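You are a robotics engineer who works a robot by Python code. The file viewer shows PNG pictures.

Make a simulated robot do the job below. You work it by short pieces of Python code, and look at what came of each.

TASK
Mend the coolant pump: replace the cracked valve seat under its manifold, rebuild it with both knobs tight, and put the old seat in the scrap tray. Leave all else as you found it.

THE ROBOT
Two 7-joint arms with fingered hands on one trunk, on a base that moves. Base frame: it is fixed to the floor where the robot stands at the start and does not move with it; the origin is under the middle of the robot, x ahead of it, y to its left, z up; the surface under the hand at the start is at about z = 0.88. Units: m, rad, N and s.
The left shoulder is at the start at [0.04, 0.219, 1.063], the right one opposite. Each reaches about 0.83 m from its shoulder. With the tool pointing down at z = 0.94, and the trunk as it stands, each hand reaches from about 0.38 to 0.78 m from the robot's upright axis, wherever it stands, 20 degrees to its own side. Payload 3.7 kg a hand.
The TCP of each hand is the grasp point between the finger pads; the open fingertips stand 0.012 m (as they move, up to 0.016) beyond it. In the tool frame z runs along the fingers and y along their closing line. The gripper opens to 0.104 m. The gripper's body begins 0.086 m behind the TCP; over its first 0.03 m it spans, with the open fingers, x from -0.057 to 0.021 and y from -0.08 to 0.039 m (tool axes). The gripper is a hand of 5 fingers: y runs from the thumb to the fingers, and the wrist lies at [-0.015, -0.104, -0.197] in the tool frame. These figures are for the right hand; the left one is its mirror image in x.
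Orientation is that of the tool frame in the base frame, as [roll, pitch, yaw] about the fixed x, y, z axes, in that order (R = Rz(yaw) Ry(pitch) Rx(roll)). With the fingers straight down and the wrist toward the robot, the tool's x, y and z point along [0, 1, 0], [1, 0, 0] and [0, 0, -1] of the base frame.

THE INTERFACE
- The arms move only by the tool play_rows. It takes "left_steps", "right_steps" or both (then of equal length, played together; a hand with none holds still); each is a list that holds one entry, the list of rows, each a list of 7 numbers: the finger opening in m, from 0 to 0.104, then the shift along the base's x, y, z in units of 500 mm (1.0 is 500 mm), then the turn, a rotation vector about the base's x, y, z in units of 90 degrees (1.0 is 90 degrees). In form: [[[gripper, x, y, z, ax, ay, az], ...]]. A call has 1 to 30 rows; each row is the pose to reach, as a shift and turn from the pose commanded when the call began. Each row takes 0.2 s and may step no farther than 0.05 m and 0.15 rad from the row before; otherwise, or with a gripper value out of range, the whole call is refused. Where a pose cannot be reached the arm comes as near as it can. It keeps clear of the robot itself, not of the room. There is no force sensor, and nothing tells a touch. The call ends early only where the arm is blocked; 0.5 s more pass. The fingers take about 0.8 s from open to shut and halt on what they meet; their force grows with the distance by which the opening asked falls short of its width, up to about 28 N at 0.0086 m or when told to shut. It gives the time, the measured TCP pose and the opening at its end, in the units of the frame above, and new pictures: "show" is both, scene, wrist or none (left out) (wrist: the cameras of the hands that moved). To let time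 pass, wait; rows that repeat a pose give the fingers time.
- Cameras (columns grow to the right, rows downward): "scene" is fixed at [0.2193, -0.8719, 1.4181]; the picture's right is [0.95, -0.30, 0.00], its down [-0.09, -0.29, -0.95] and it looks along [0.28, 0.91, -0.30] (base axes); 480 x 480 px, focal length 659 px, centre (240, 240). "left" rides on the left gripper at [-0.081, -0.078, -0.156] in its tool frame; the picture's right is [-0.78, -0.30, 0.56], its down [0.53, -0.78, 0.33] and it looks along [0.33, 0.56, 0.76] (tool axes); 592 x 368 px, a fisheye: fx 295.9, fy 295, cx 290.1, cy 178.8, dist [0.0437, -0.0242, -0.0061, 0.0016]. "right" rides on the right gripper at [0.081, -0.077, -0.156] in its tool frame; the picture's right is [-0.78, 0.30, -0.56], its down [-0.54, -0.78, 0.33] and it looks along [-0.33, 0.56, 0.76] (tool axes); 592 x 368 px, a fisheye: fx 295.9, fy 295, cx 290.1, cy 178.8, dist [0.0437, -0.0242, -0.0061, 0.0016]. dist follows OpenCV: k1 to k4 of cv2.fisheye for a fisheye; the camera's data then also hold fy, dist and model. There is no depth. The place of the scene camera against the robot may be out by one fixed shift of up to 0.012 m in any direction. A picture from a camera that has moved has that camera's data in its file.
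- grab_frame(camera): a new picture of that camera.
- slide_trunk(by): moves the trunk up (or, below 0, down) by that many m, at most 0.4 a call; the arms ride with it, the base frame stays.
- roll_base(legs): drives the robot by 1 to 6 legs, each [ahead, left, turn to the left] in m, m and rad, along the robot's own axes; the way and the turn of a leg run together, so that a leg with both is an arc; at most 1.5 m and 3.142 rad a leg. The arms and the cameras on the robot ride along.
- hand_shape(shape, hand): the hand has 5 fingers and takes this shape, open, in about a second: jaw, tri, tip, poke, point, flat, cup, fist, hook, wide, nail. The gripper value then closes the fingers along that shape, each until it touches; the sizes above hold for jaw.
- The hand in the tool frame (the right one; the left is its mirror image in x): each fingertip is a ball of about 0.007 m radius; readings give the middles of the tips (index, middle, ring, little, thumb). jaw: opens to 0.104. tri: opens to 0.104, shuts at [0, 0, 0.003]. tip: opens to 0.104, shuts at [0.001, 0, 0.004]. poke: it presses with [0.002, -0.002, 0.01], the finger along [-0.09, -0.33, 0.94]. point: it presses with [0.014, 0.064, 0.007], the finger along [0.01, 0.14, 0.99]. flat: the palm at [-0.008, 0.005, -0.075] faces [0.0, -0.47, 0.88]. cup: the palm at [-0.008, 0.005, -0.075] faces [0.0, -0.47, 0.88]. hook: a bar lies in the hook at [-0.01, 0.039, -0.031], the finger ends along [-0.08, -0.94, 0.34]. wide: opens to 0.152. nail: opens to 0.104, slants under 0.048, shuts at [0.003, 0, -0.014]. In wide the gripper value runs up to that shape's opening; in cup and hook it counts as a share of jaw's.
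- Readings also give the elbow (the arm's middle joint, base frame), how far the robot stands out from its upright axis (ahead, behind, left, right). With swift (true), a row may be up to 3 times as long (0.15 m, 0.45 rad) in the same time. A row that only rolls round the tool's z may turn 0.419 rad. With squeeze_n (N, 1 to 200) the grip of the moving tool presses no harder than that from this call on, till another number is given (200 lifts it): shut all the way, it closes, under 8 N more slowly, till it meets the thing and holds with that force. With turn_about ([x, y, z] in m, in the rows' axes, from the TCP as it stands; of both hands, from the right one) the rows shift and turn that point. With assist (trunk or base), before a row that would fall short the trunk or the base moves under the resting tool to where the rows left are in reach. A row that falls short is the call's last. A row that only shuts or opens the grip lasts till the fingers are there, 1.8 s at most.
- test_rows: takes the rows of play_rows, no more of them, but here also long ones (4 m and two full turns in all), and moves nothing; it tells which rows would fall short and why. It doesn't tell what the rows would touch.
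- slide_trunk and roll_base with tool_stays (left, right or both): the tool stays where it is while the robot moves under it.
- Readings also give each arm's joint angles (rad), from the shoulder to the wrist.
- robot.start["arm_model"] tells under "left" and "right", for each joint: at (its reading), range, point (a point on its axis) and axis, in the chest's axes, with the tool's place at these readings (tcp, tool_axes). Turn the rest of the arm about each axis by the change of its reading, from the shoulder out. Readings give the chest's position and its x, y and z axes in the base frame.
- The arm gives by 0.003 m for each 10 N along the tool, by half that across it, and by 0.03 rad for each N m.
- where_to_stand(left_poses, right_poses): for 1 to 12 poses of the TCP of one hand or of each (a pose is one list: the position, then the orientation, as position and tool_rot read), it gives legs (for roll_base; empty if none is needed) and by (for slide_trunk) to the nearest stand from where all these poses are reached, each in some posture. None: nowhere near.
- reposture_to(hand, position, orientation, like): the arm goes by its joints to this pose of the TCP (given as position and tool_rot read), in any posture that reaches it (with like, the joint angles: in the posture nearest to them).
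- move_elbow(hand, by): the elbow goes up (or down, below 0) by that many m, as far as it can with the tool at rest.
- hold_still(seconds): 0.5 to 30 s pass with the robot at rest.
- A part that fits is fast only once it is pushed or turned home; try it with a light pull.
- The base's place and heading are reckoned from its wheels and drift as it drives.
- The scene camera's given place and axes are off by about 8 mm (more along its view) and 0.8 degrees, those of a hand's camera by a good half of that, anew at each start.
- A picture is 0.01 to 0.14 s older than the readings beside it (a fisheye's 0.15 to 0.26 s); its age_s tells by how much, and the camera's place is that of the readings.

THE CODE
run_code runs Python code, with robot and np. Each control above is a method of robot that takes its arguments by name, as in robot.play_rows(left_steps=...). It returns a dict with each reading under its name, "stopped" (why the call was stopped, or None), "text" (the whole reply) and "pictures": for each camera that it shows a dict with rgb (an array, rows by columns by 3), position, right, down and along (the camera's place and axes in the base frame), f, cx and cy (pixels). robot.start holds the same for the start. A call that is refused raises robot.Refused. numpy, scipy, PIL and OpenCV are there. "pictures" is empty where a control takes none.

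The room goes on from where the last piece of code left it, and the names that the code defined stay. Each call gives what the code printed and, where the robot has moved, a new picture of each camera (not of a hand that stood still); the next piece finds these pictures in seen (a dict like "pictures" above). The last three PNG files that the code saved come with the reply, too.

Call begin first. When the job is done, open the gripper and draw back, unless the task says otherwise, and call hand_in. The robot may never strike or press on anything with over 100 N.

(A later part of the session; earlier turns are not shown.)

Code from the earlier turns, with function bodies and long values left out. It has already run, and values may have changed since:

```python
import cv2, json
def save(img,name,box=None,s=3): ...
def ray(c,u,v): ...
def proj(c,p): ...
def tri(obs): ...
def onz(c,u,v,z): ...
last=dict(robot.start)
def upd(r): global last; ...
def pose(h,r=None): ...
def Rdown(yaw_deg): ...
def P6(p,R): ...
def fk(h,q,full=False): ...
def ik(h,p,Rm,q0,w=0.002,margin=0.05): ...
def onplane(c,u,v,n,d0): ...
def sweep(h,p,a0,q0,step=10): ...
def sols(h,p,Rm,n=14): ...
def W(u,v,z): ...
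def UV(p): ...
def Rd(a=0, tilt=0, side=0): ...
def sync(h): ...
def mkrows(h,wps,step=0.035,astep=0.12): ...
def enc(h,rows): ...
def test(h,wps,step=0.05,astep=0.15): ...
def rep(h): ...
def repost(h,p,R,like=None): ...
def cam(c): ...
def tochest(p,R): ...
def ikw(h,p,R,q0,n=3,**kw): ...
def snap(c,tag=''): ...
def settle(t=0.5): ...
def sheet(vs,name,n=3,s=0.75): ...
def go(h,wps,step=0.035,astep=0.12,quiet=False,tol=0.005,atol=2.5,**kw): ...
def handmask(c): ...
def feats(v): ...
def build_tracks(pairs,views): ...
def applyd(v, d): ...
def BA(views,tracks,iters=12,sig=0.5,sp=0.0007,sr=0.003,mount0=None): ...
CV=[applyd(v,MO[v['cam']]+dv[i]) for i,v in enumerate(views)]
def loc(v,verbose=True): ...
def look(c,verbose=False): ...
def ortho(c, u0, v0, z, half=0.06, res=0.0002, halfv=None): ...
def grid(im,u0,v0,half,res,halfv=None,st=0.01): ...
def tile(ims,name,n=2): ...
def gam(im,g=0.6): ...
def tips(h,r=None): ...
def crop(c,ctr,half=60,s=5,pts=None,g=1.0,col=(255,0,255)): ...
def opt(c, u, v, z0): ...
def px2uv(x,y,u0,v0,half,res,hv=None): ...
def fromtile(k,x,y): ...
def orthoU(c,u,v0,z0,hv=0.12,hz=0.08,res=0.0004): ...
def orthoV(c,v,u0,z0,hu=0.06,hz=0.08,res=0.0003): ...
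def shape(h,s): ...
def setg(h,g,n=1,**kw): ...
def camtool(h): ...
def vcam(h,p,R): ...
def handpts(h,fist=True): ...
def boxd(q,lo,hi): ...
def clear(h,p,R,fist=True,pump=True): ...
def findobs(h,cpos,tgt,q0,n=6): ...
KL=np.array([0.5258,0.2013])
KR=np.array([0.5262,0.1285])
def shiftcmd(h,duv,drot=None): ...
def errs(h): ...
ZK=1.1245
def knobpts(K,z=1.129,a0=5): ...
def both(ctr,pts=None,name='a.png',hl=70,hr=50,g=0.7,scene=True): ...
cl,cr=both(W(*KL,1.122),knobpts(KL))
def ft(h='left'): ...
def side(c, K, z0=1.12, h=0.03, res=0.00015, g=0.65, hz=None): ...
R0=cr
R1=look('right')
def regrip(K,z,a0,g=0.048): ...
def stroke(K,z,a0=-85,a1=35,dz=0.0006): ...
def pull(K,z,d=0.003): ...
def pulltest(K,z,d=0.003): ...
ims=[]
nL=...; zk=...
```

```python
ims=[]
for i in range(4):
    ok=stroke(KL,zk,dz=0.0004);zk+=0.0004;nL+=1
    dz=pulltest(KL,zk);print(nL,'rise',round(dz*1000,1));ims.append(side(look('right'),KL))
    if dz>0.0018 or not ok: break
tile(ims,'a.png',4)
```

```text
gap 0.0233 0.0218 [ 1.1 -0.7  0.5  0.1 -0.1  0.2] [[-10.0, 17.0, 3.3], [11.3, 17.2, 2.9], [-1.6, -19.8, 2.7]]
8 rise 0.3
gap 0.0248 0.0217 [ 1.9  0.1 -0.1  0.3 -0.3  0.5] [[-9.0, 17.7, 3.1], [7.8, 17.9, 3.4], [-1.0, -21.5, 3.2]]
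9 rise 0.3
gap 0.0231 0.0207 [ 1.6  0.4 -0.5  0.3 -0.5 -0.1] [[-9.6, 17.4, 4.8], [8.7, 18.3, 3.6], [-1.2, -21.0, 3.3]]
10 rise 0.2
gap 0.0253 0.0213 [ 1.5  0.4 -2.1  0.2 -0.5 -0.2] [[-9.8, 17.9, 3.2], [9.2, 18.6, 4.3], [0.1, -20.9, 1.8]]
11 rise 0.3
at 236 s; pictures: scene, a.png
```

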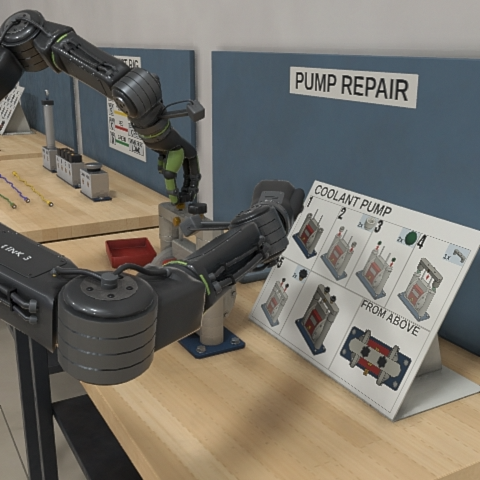

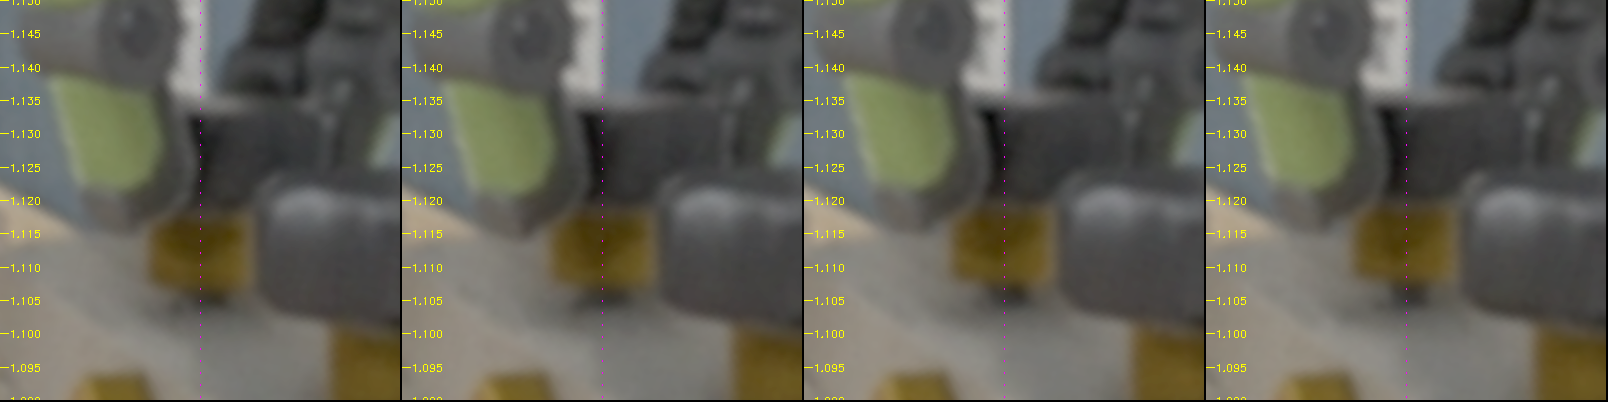

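```python
ims=[]
for i in range(4):
    ok=stroke(KL,zk,dz=0.0004);zk+=0.0004;nL+=1
    dz=pulltest(KL,zk);print(nL,'rise',round(dz*1000,1));ims.append(side(look('right'),KL))
    if dz>0.0018 or not ok: break
tile(ims,'a.png',4)
```

```text
gap 0.0216 0.0198 [ 0.1  2.   0.4  0.4 -0.3  0.1] [[-9.7, 16.9, 4.0], [8.6, 17.7, 3.6], [-3.8, -21.2, 1.6]]
12 rise 2.4
at 248 s; pictures: scene, left, a.png
```

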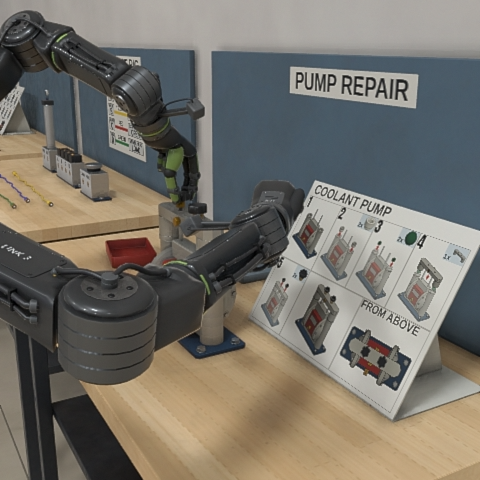

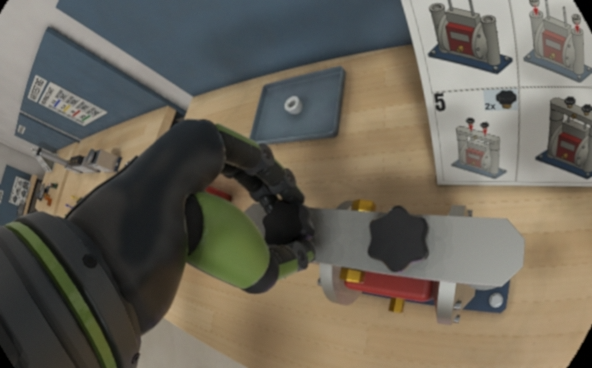

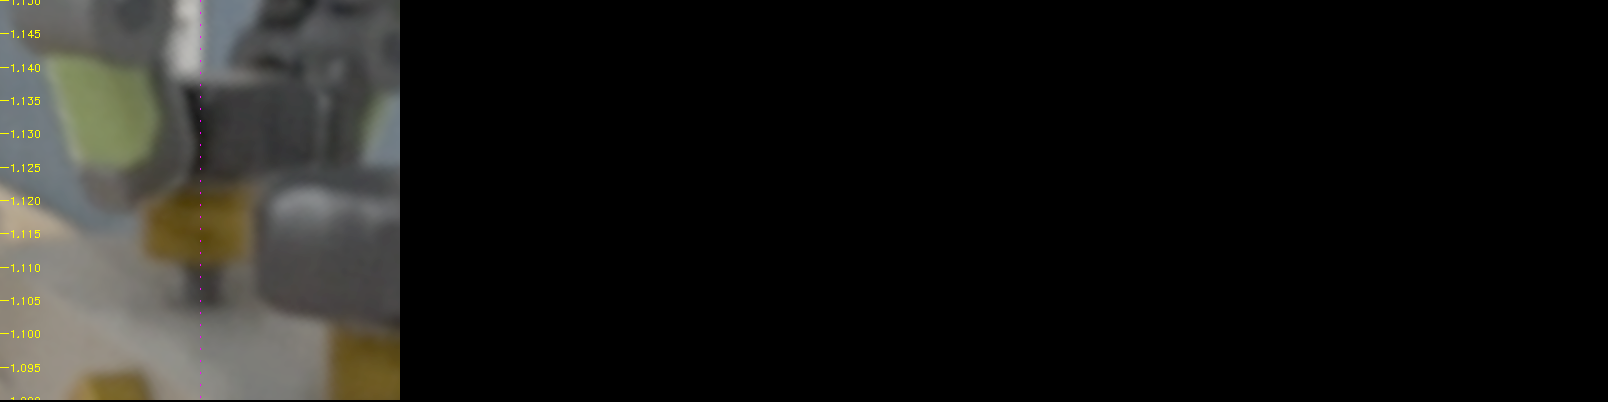

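```python
print(zk);ZFREE=zk
ims=[]
for d in (0.006,0.010,0.016,0.03):
    go('left',[(W(*KL,zk+d),None,None)],step=0.003);settle();ims.append(side(look('right'),KL,1.13,0.03,0.00015,hz=0.04))
tile(ims,'a.png',4);print(ft())
HL=look('left')
```

```text
1.1293999999999997
left uvz [0.5261 0.202  1.1337] err mm [ 0.3  0.7 -1.7] rot err deg [ 0.39 -0.14  0.22] gap 0.0198 q [ 2.3   0.15 -2.03  1.65  1.66 -1.48  1.96] t 248.6
left uvz [0.5258 0.2024 1.1384] err mm [ 0.   1.1 -1. ] rot err deg [ 0.27  0.06 -0.12] gap 0.0198 q [ 2.3   0.15 -2.02  1.64  1.67 -1.49  1.94] t 250.0
left uvz [0.5245 0.2019 1.1451] err mm [-1.3  0.6 -0.3] rot err deg [ 0.35 -0.02  0.05] gap 0.0198 q [ 2.31  0.16 -2.02  1.64  1.68 -1.5   1.93] t 251.3
left uvz [0.5274 0.201  1.1588] err mm [ 1.6 -0.3 -0.6] rot err deg [ 0.31 -0.06  0.05] gap 0.0197 q [ 2.32  0.16 -2.    1.61  1.69 -1.52  1.9 ] t 253.1
[[-9.8, 15.6, 3.7], [7.2, 17.8, 4.2], [-1.9, -22.0, 3.3]]
at 254 s; pictures: scene, left, a.png
```

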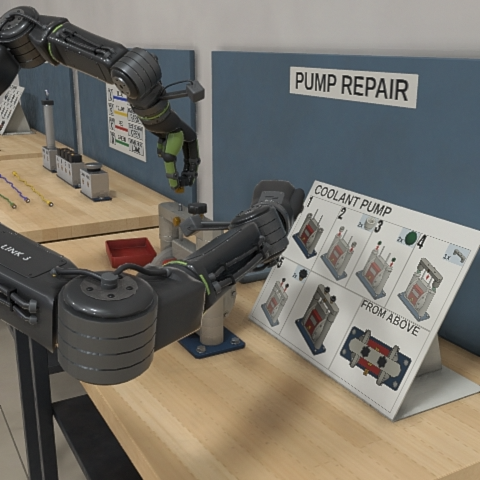

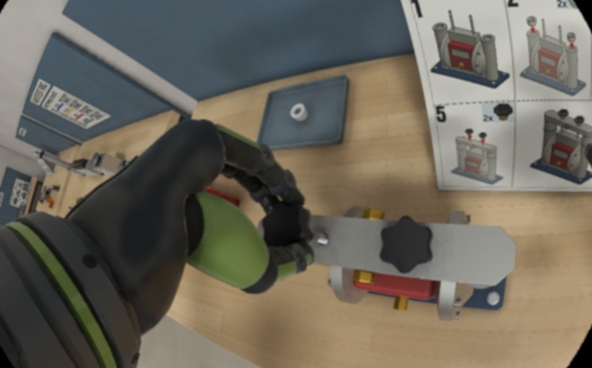

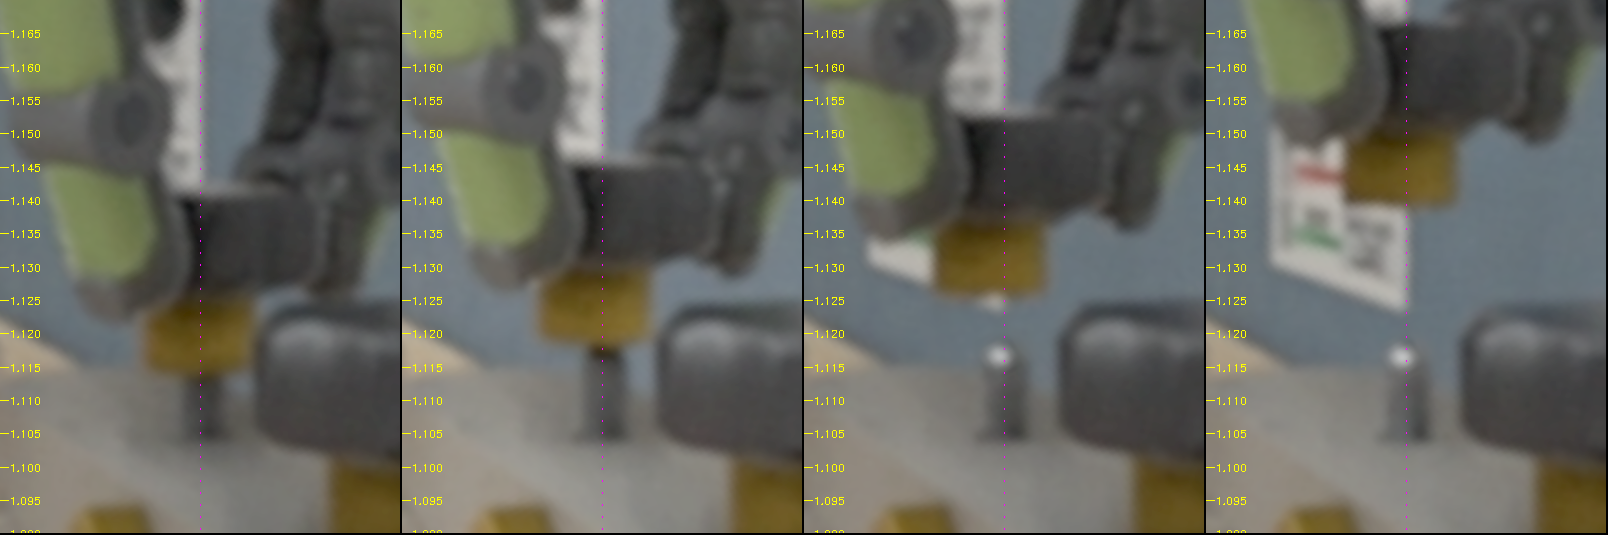

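```python
def ncc(a,b):
    a=cv2.cvtColor(a,cv2.COLOR_RGB2GRAY).astype(np.float32);b=cv2.cvtColor(b,cv2.COLOR_RGB2GRAY).astype(np.float32)
    f=lambda x:cv2.GaussianBlur(x,(0,0),1.2)-cv2.GaussianBlur(x,(0,0),8)
    a,b=f(a),f(b);return float((a*b).sum()/np.sqrt((a*a).sum()*(b*b).sum()))
for (u,v,ii) in [(0.45,0.42,(0,3,4,12)),(0.64,0.42,(0,3,9,12)),(0.38,0.2,(4,5,6,15,16))]:
    zs=np.arange(0.872,0.898,0.001);sc=[]
    for z in zs:
        o=[ortho(CV[i],u,v,z,0.045,0.001) for i in ii]
        sc.append(np.mean([ncc(o[a],o[b]) for a in range(len(o)) for b in range(a)]))
    print(u,v,zs[np.argmax(sc)],np.round(sc,2))
tile([grid(ortho(CV[i],0.6,0.42,0.885,0.31,0.001),0.6,0.42,0.31,0.001,st=0.05) for i in (0,12)],'a.png')
```

```text
0.45 0.42 0.876 [0.48 0.49 0.49 0.51 0.51 0.5  0.48 0.45 0.42 0.4  0.38 0.36 0.34 0.33 0.31 0.29 0.27 0.25 0.23 0.21 0.19 0.17 0.15 0.14 0.13 0.12 0.11]
0.64 0.42 0.881 [0.65 0.69 0.72 0.76 0.79 0.81 0.84 0.85 0.86 0.87 0.86 0.85 0.84 0.81 0.79 0.75 0.71 0.67 0.63 0.58 0.53 0.49 0.44 0.4  0.36 0.33 0.3 ]
0.38 0.2 0.882 [0.62 0.65 0.68 0.71 0.74 0.78 0.82 0.85 0.88 0.9  0.9  0.89 0.87 0.84 0.8  0.76 0.72 0.69 0.66 0.64 0.62 0.6  0.59 0.58 0.57 0.56 0.55]
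at 254 s; pictures: a.png
```

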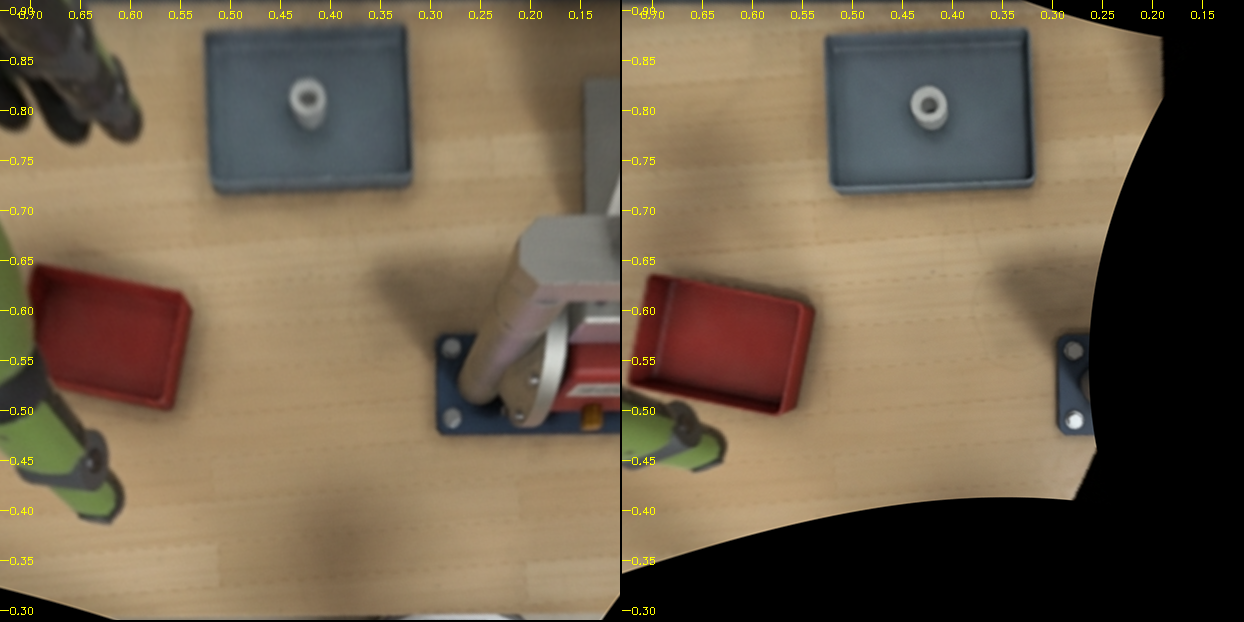

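```python
ZT=0.881
PK1=np.array([0.63,0.50]);PK2=np.array([0.63,0.41])
wp=[(W(*KL,1.19),None,None),(W(0.58,0.40,1.19),Rd(5),None),(W(*PK1,1.05),Rd(-25),None),(W(*PK1,0.93),None,None)]
print(test('left',wp))
if go('left',wp):
    go('left',[(W(*PK1,0.906),None,None)],step=0.006)
    for z in (0.903,0.901,0.8995):
        go('left',[(W(*PK1,z),None,None)]*2)
cs=look('scene');cl=look('left')
tile([crop(cl,proj(cl,W(*PK1,0.89)),70,4,None,0.7),crop(cs,proj(cs,W(*PK1,0.89)),40,7,None,0.7)],'a.png')
```

```text
every row is in reach
left fingertips at the last pose, as now bent (base frame): [[0.534, 0.599, 0.925], [0.54, 0.615, 0.925], [0.522, 0.638, 0.995], [0.523, 0.65, 0.999], [0.499, 0.616, 0.926]]
left uvz [0.6303 0.5018 0.9277] err mm [ 0.3  1.8 -2.3] rot err deg [0.3  0.02 0.06] gap 0.0199 q [ 1.71  0.96 -2.03  1.35  1.8  -0.6  -0.13] t 258.1
left uvz [0.6298 0.4994 0.904 ] err mm [-0.2 -0.6 -2. ] rot err deg [0.3  0.02 0.06] gap 0.0199 q [ 1.66  0.95 -2.03  1.34  1.8  -0.56 -0.14] t 259.3
left uvz [0.6295 0.4999 0.9022] err mm [-0.5 -0.1 -0.8] rot err deg [ 0.27 -0.1   0.06] gap 0.0199 q [ 1.65  0.95 -2.03  1.33  1.8  -0.56 -0.14] t 259.9
left uvz [0.6299 0.5009 0.9004] err mm [-0.1  0.9 -0.6] rot err deg [0.3  0.02 0.06] gap 0.0199 q [ 1.64  0.94 -2.02  1.33  1.8  -0.56 -0.14] t 260.4
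left uvz [0.6298 0.5007 0.9   ] err mm [-0.2  0.7  0.5] rot err deg [ 0.31 -0.17  0.12] gap 0.0199 q [ 1.64  0.94 -2.02  1.33  1.8  -0.55 -0.14] t 261.1
at 261 s; pictures: scene, left, a.png
```

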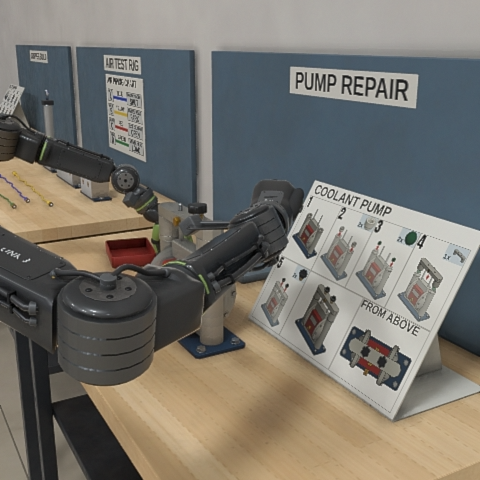

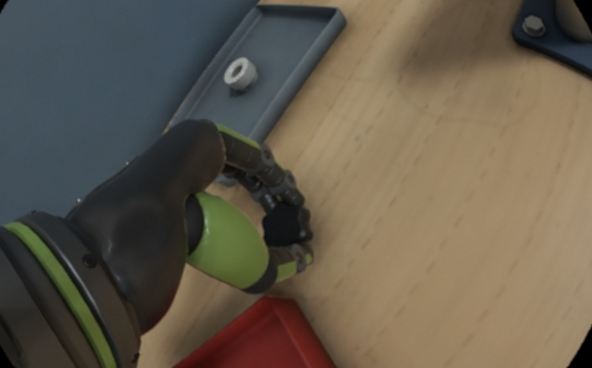

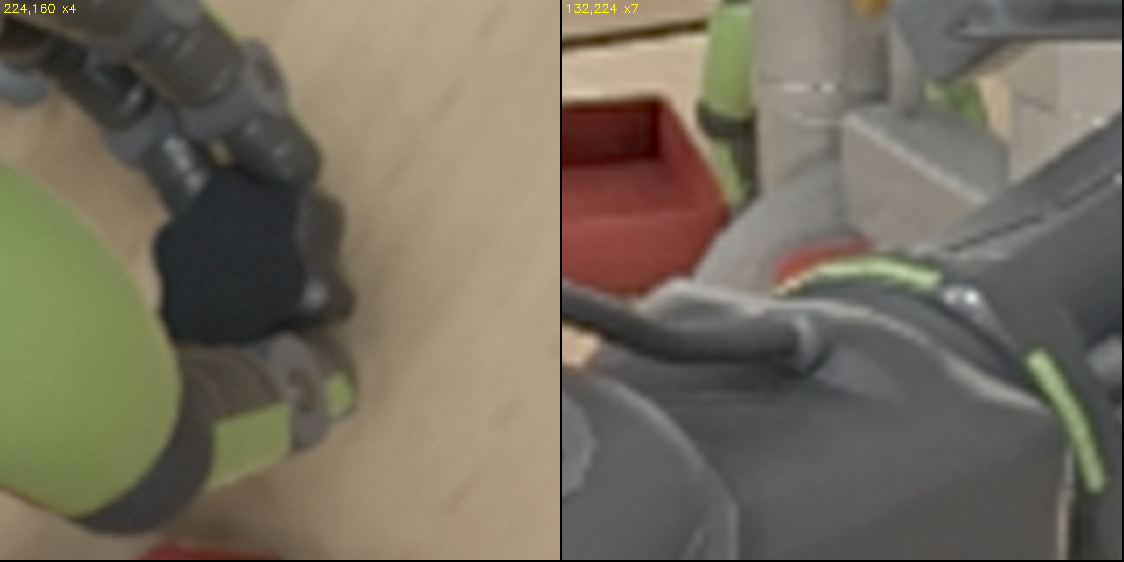

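```python
go('left',[(W(*PK1,0.9003),None,None)],quiet=True)
for g in (0.02,0.028,0.036,0.044): setg('left',g,1)
go('left',[(W(*PK1,0.94),None,None)],step=0.01);settle()
cl=look('left')
tile([crop(cl,proj(cl,W(*PK1,0.89)),70,4,knobpts(PK1,0.906),0.7)],'a.png')
```

```text
left uvz [0.6296 0.4983 0.9384] err mm [-0.4 -1.7 -1.6] rot err deg [0.24 0.03 0.06] gap 0.0423 q [ 1.72  0.97 -2.    1.37  1.78 -0.64 -0.11] t 265.7
at 266 s; pictures: scene, left, a.png
```

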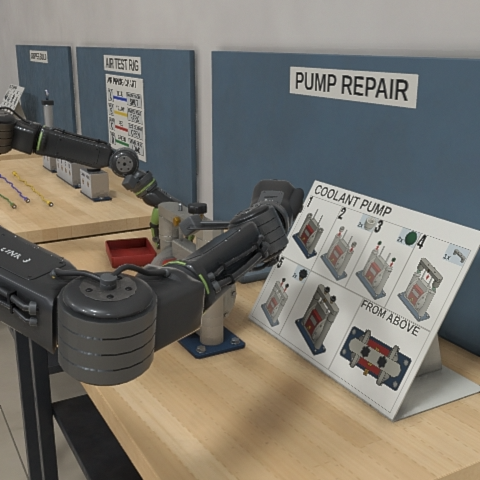

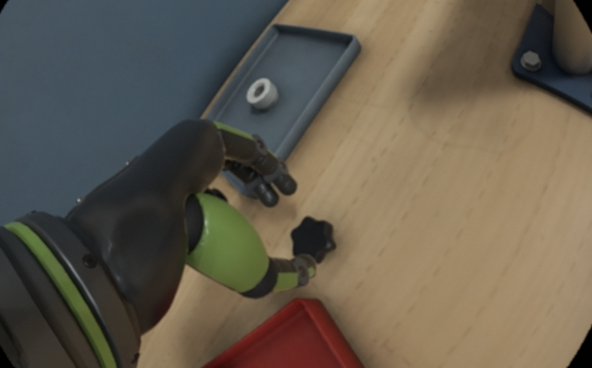

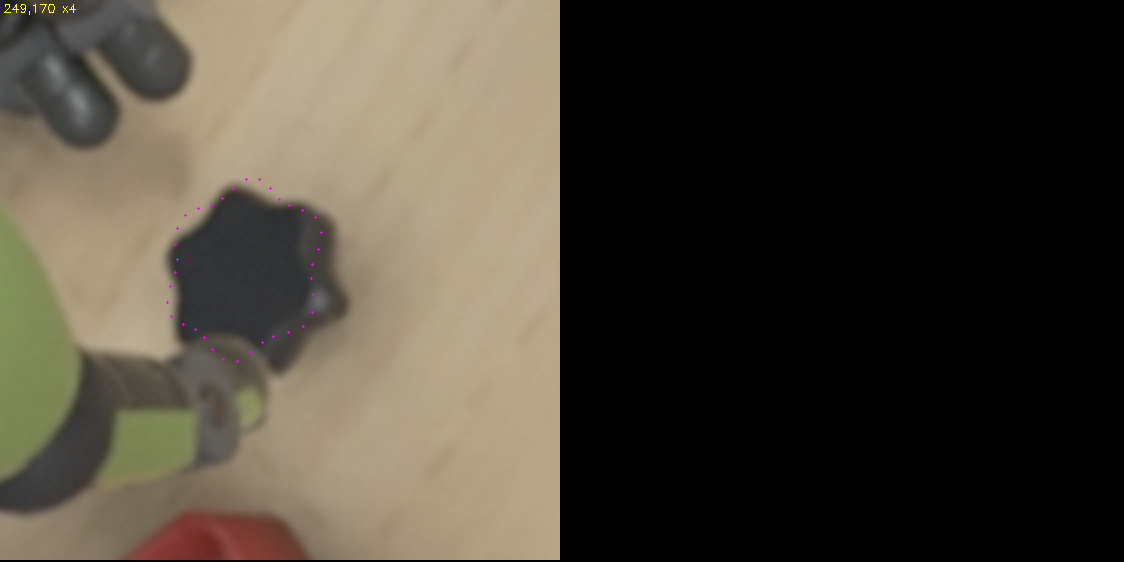

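```python
go('left',[(W(*PK1,1.05),None,None),(W(0.56,0.42,1.2),Rd(-25),0.048),(W(*KR,1.19),Rd(-85),None),(W(*KR,1.15),None,None)])
print(test('left',[(W(*KR,ZK),Rd(-85),None),(None,Rd(35),None)]))
go('left',[(W(*KR,ZK),None,None)],step=0.008);settle()
cl,cr=both(W(*KR,1.122),knobpts(KR))
```

```text
left uvz [0.5265 0.1274 1.1498] err mm [ 0.3 -1.1 -0.2] rot err deg [ 0.15 -0.19  0.01] gap 0.0468 q [ 1.92  0.33 -1.62  1.33  2.18 -1.14 -0.51] t 271.3
every row is in reach
left fingertips at the last pose, as now bent (base frame): [[0.519, 0.244, 1.12], [0.506, 0.257, 1.12], [0.468, 0.24, 1.18], [0.459, 0.247, 1.186], [0.469, 0.205, 1.121]]
left uvz [0.5256 0.1291 1.1267] err mm [-0.6  0.6  2.2] rot err deg [ 0.15 -0.19  0.13] gap 0.0468 q [ 1.9   0.35 -1.65  1.38  2.16 -1.08 -0.51] t 272.6
at 273 s; pictures: scene, left, a.png
```

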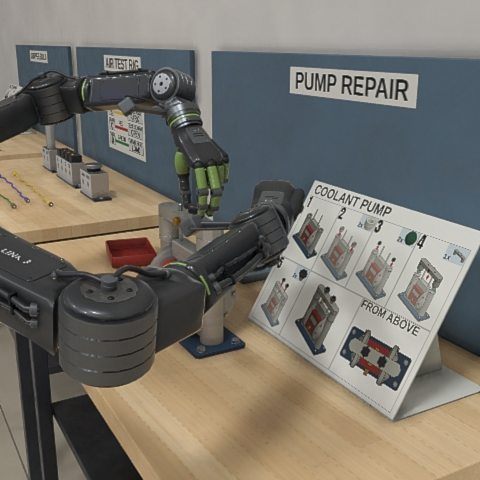

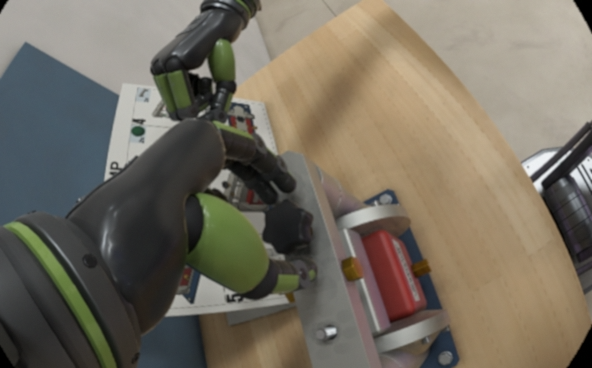

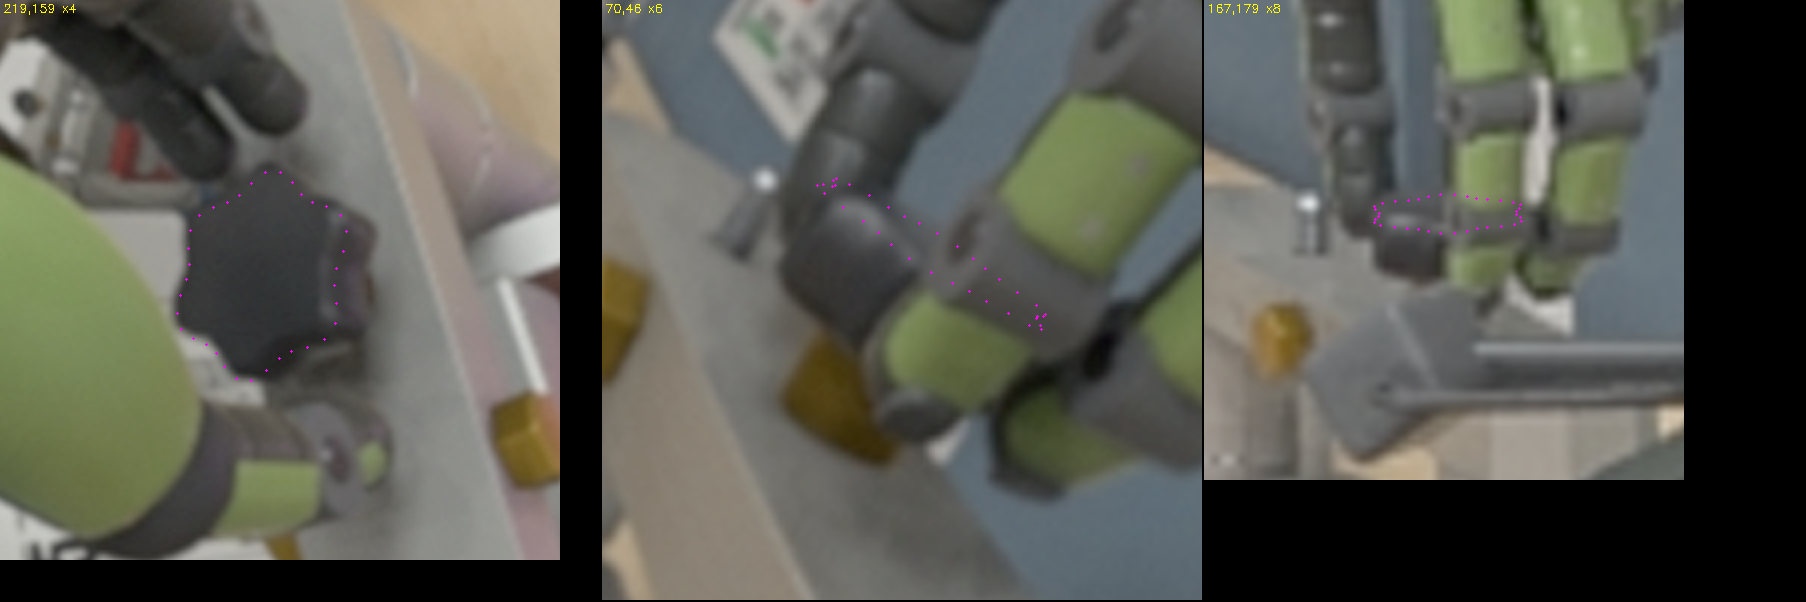

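```python
setg('left',0.0,2);print(ft())
for a in (-82,-79,-75,-70,-60):
    go('left',[(None,Rd(a),None)],astep=0.06,atol=8,quiet=True);print(a,errs('left').round(2),ft())
go('left',[(W(*KR,ZK+0.0004),Rd(35),None)],astep=0.1,atol=6)
nR=1;zk=ZK+0.0004;ims=[side(look('right'),KR)]
for i in range(3):
    ok=stroke(KR,zk,dz=0.0004);zk+=0.0004;nR+=1
    dz=pulltest(KR,zk);print(nR,'rise',round(dz*1000,1));ims.append(side(look('right'),KR))
    if dz>0.0018 or not ok: break
tile(ims,'a.png',4)
```

```text
[[-8.5, 19.3, 2.9], [9.8, 19.6, 4.2], [-1.2, -18.9, 2.6]]
-82 [-2.09  0.35  1.3  -0.18  0.06 -0.23] [[-9.1, 19.6, 4.1], [8.8, 19.9, 3.5], [-1.2, -18.9, 2.6]]
-79 [-1.85  0.    1.3  -0.21 -0.02 -0.2 ] [[-9.6, 19.1, 4.2], [7.1, 19.8, 3.3], [-1.0, -20.0, 2.5]]
-75 [-2.39  1.43  0.4  -0.18  0.04 -0.13] [[-9.6, 19.1, 4.2], [7.1, 19.8, 3.3], [-1.0, -20.0, 2.5]]
-70 [-2.31  1.31  0.4  -0.17 -0.23  0.08] [[-9.6, 19.1, 4.2], [7.1, 19.8, 3.3], [-1.0, -20.0, 2.5]]
-60 [-2.29  0.9   0.3  -0.45 -0.24 -0.23] [[-9.6, 19.1, 4.2], [7.1, 19.8, 3.3], [-1.0, -20.0, 2.5]]
left uvz [0.5275 0.1256 1.1262] err mm [ 1.3 -2.9  1.3] rot err deg [ 0.27 -0.18 -0.07] gap 0.022 q [ 2.22 -0.05 -1.96  1.44  1.68 -1.54  1.96] t 282.6
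gap 0.0253 0.0216 [ 1.5 -1.3 -0.2  0.5 -0.4  0. ] [[-9.1, 19.3, 3.6], [8.4, 18.4, 3.8], [-1.8, -19.4, 2.6]]
2 rise 0.3
gap 0.0228 0.0228 [ 1.3 -1.7  0.  -0.1 -0.2  0. ] [[-9.3, 19.0, 4.3], [8.2, 20.1, 2.4], [-0.4, -20.6, 2.1]]
3 rise 0.3
gap 0.0215 0.021 [ 0.7 -0.1 -1.9  0.3 -0.3  0. ] [[-10.0, 17.6, 3.7], [8.4, 18.6, 3.6], [-3.1, -20.8, 3.2]]
4 rise 0.3
at 320 s; pictures: scene, left, a.png
```

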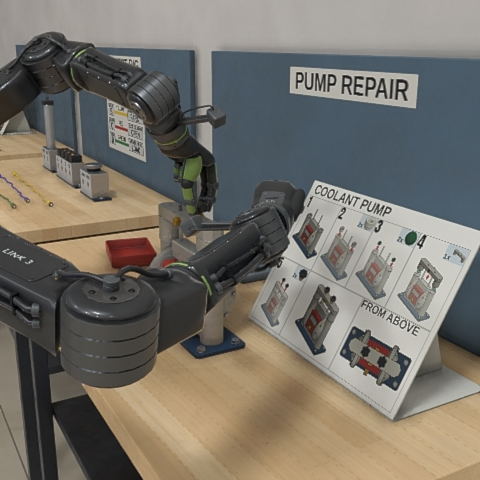

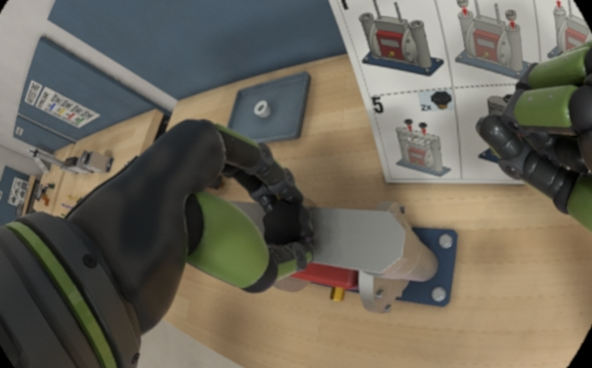

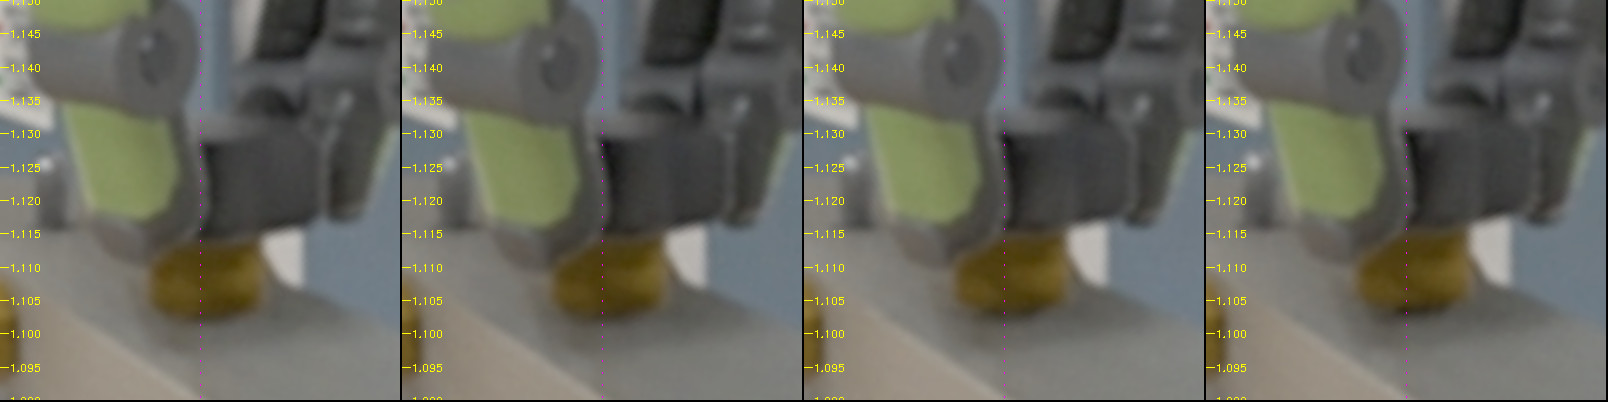

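```python
ims=[]
for i in range(9):
    ok=stroke(KR,zk,dz=0.0004);zk+=0.0004;nR+=1
    dz=pulltest(KR,zk);print(nR,'rise',round(dz*1000,1));ims.append(side(look('right'),KR))
    if dz>0.0018 or not ok: break
tile(ims[-4:],'a.png',4);print(zk)
```

```text
gap 0.0246 0.0214 [ 1.  -1.5 -1.5  0.  -0.4 -0.2] [[-9.3, 17.5, 3.6], [9.7, 19.9, 3.5], [-0.5, -20.4, 2.9]]
5 rise 0.2
gap 0.0268 0.0215 [ 0.4 -0.8 -0.4  0.3 -0.1 -0.1] [[-9.4, 17.6, 4.0], [8.1, 18.8, 3.7], [-0.8, -20.4, 2.9]]
6 rise 0.2
gap 0.0247 0.0197 [ 0.8  0.2 -1.3  0.3 -0.3 -0.1] [[-10.7, 17.0, 3.5], [7.6, 19.1, 4.0], [-0.3, -20.8, 2.9]]
7 rise -0.2
gap 0.0266 0.0221 [ 2.3 -1.8 -0.6  0.1 -0.7  0.1] [[-8.9, 18.1, 2.8], [9.3, 18.8, 4.5], [0.2, -21.0, 3.2]]
8 rise 0.4
gap 0.0253 0.0213 [ 1.1 -1.3 -0.5  0.3 -0.3 -0.1] [[-8.7, 17.7, 2.9], [8.7, 19.7, 3.8], [-1.7, -19.1, 2.3]]
9 rise 0.2
gap 0.0243 0.0211 [ 1.7 -0.4 -0.8  0.3 -0.3  0.2] [[-9.9, 16.8, 3.9], [9.0, 18.8, 3.8], [-1.1, -21.3, 2.4]]
10 rise 0.4
gap 0.0253 0.0202 [ 1.5  0.7 -1.5  0.3 -0.   0.2] [[-9.7, 18.4, 4.9], [9.3, 18.2, 4.0], [-1.1, -21.1, 3.6]]
11 rise 0.4
gap 0.0263 0.0207 [ 1.1  0.1 -0.8  0.4 -0.4  0.3] [[-10.2, 16.8, 4.2], [9.0, 16.4, 2.4], [-4.4, -22.2, 1.9]]
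12 rise 2.9
1.1292999999999995
at 417 s; pictures: scene, left, a.png
```

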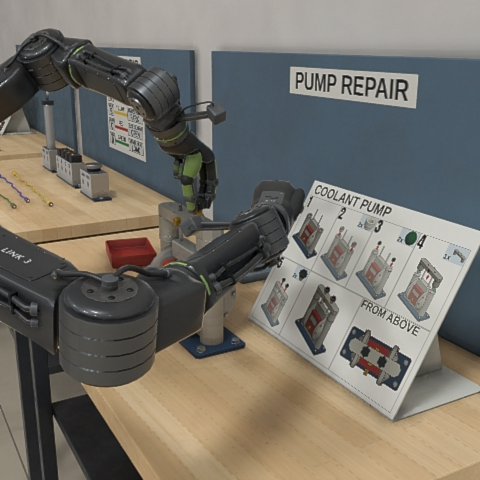

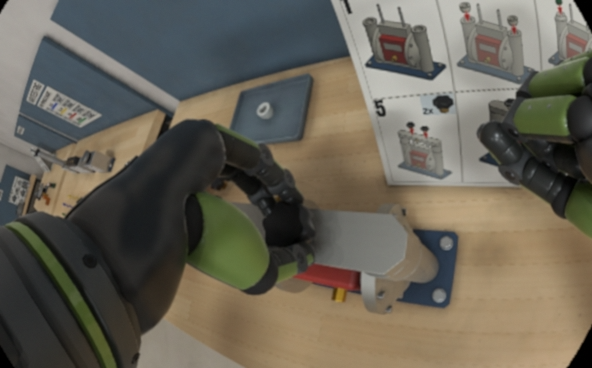

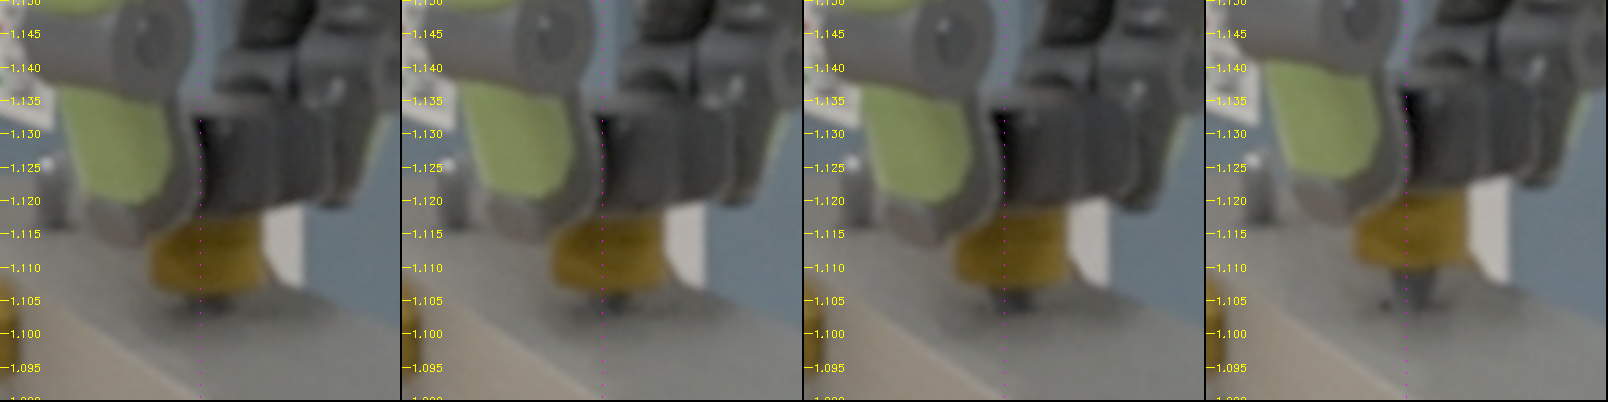

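```python
go('left',[(W(*KR,zk+0.016),None,None)],step=0.003);go('left',[(W(*KR,zk+0.03),None,None)],step=0.007);settle()
ims=[side(look('right'),KR,1.13,0.03,0.00015,hz=0.04)]
PK2=np.array([0.645,0.42])
wp=[(W(*KR,1.19),None,None),(W(0.58,0.40,1.19),Rd(5),None),(W(*PK2,1.10),Rd(-10),None),(W(*PK2,0.93),None,None)]
print(min(clear('left',p,Rd(-10),False) for p in [W(*PK2,z) for z in (1.1,1.05,1.0,0.95)]))
if go('left',wp):
    go('left',[(W(*PK2,0.906),None,None)],step=0.006)
    for z in (0.903,0.901,0.8995):
        go('left',[(W(*PK2,z),None,None)]*2)
cl=look('left');ims.append(crop(cl,proj(cl,W(*PK2,0.89)),70,4,None,0.7))
tile(ims,'a.png')
```

```text
left uvz [0.5272 0.129  1.1453] err mm [1.  0.5 0. ] rot err deg [ 0.35 -0.18 -0.07] gap 0.0206 q [ 2.19 -0.03 -1.87  1.42  1.63 -1.64  1.93] t 418.6
left uvz [0.5259 0.1288 1.1593] err mm [-0.3  0.3  0. ] rot err deg [ 0.35 -0.18 -0.07] gap 0.0205 q [ 2.21 -0.03 -1.85  1.39  1.64 -1.66  1.9 ] t 419.3
0.038666917872348314
left uvz [0.6454 0.4188 0.9275] err mm [ 0.4 -1.2 -2.5] rot err deg [-0.12  0.09  0.24] gap 0.0205 q [ 1.62  0.82 -1.88  1.47  1.22 -0.75  0.7 ] t 423.9
left uvz [0.6449 0.4199 0.9045] err mm [-0.1 -0.1 -1.5] rot err deg [ 0.   -0.03  0.36] gap 0.0203 q [ 1.59  0.8  -1.92  1.45  1.2  -0.7   0.72] t 425.7
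left uvz [0.6462 0.4191 0.9029] err mm [ 1.2 -0.9 -0.1] rot err deg [ 0.   -0.03  0.36] gap 0.0203 q [ 1.59  0.8  -1.92  1.45  1.19 -0.7   0.72] t 426.6
left uvz [0.6447 0.4207 0.9012] err mm [-0.3  0.7  0.2] rot err deg [ 0.   -0.03  0.36] gap 0.0203 q [ 1.59  0.8  -1.92  1.45  1.19 -0.7   0.73] t 427.4
left uvz [0.6443 0.4188 0.9011] err mm [-0.7 -1.2  1.6] rot err deg [ 0.06 -0.09  0.19] gap 0.0207 q [ 1.58  0.81 -1.92  1.45  1.18 -0.69  0.73] t 428.1
at 428 s; pictures: scene, left, a.png
```

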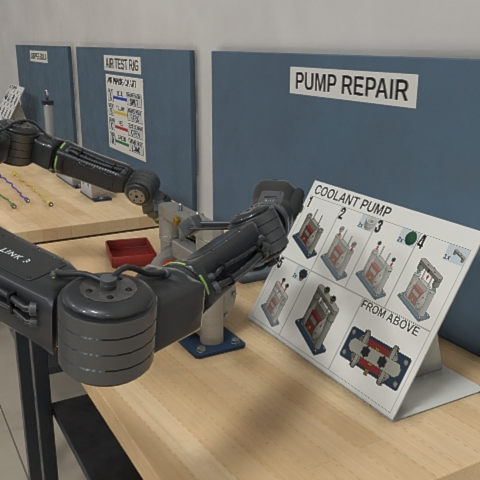

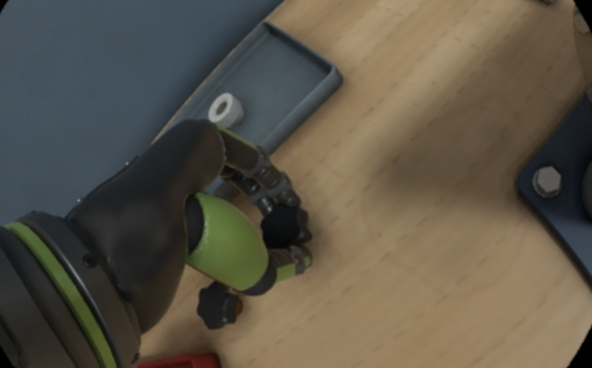

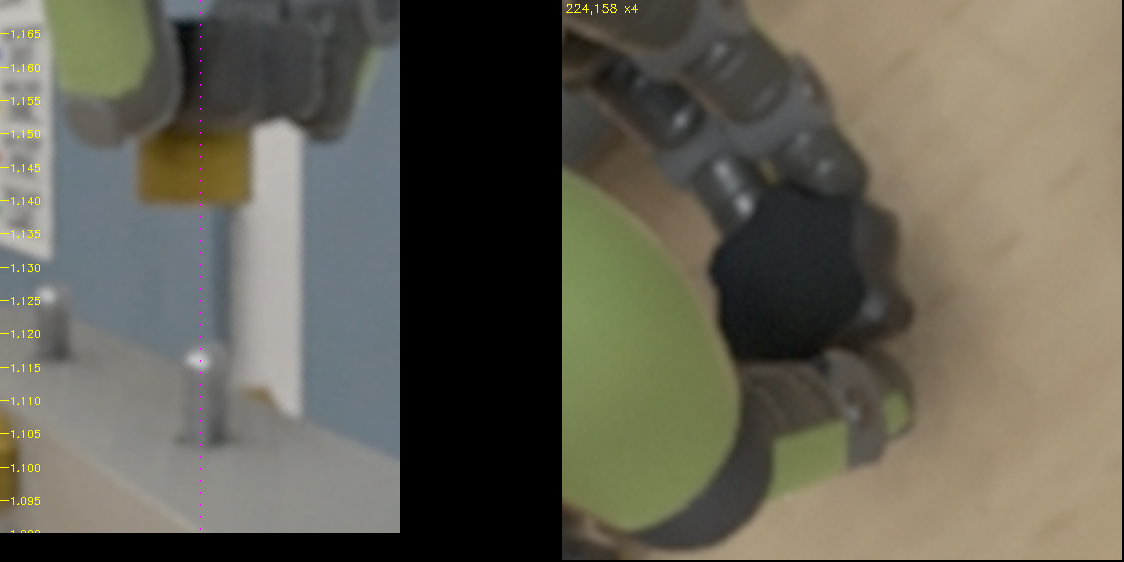

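```python
go('left',[(W(*PK2,0.9008),None,None)],quiet=True)
for g in (0.02,0.028,0.036,0.044): setg('left',g,1)
go('left',[(W(*PK2,0.95),None,None)],step=0.01);settle()
NS=[look('left',True)]
for (u,v,z,a,t) in [(0.72,0.50,0.97,0,10),(0.74,0.48,0.96,-30,20),(0.74,0.47,0.98,25,10)]:
    if not go('left',[(W(u,v,z),Rd(a,t),None)]): break
    settle();NS.append(look('left',True))
tile([crop(c,proj(c,W(0.795,0.425,0.897)),35,8,None,0.9) for c in NS],'a.png')
```

```text
left uvz [0.6463 0.4203 0.9492] err mm [ 1.3  0.3 -0.8] rot err deg [-0.06  0.03  0.3 ] gap 0.042 q [ 1.71  0.83 -1.92  1.49  1.29 -0.78  0.67] t 433.6
loc: few 4
left uvz [0.7196 0.497  0.97  ] err mm [-0.4 -3.   0. ] rot err deg [-0.06 -0.01 -0.3 ] gap 0.042 q [ 1.65  0.81 -1.86  1.21  1.23 -0.64  0.65] t 435.3
loc: few 6
left uvz [0.7382 0.4794 0.961 ] err mm [-1.8 -0.6  1. ] rot err deg [-0.01 -0.03 -0.1 ] gap 0.042 q [ 1.37  0.78 -1.44  0.91  2.06 -0.61 -0.73] t 437.3
loc: few 2
left uvz [0.7381 0.4705 0.9789] err mm [-1.9  0.5 -1.1] rot err deg [0.22 0.09 0.19] gap 0.042 q [ 1.74  0.59 -1.99  1.14  1.03 -0.95  1.29] t 440.5
loc: few 6
at 441 s; pictures: scene, left, a.png
```

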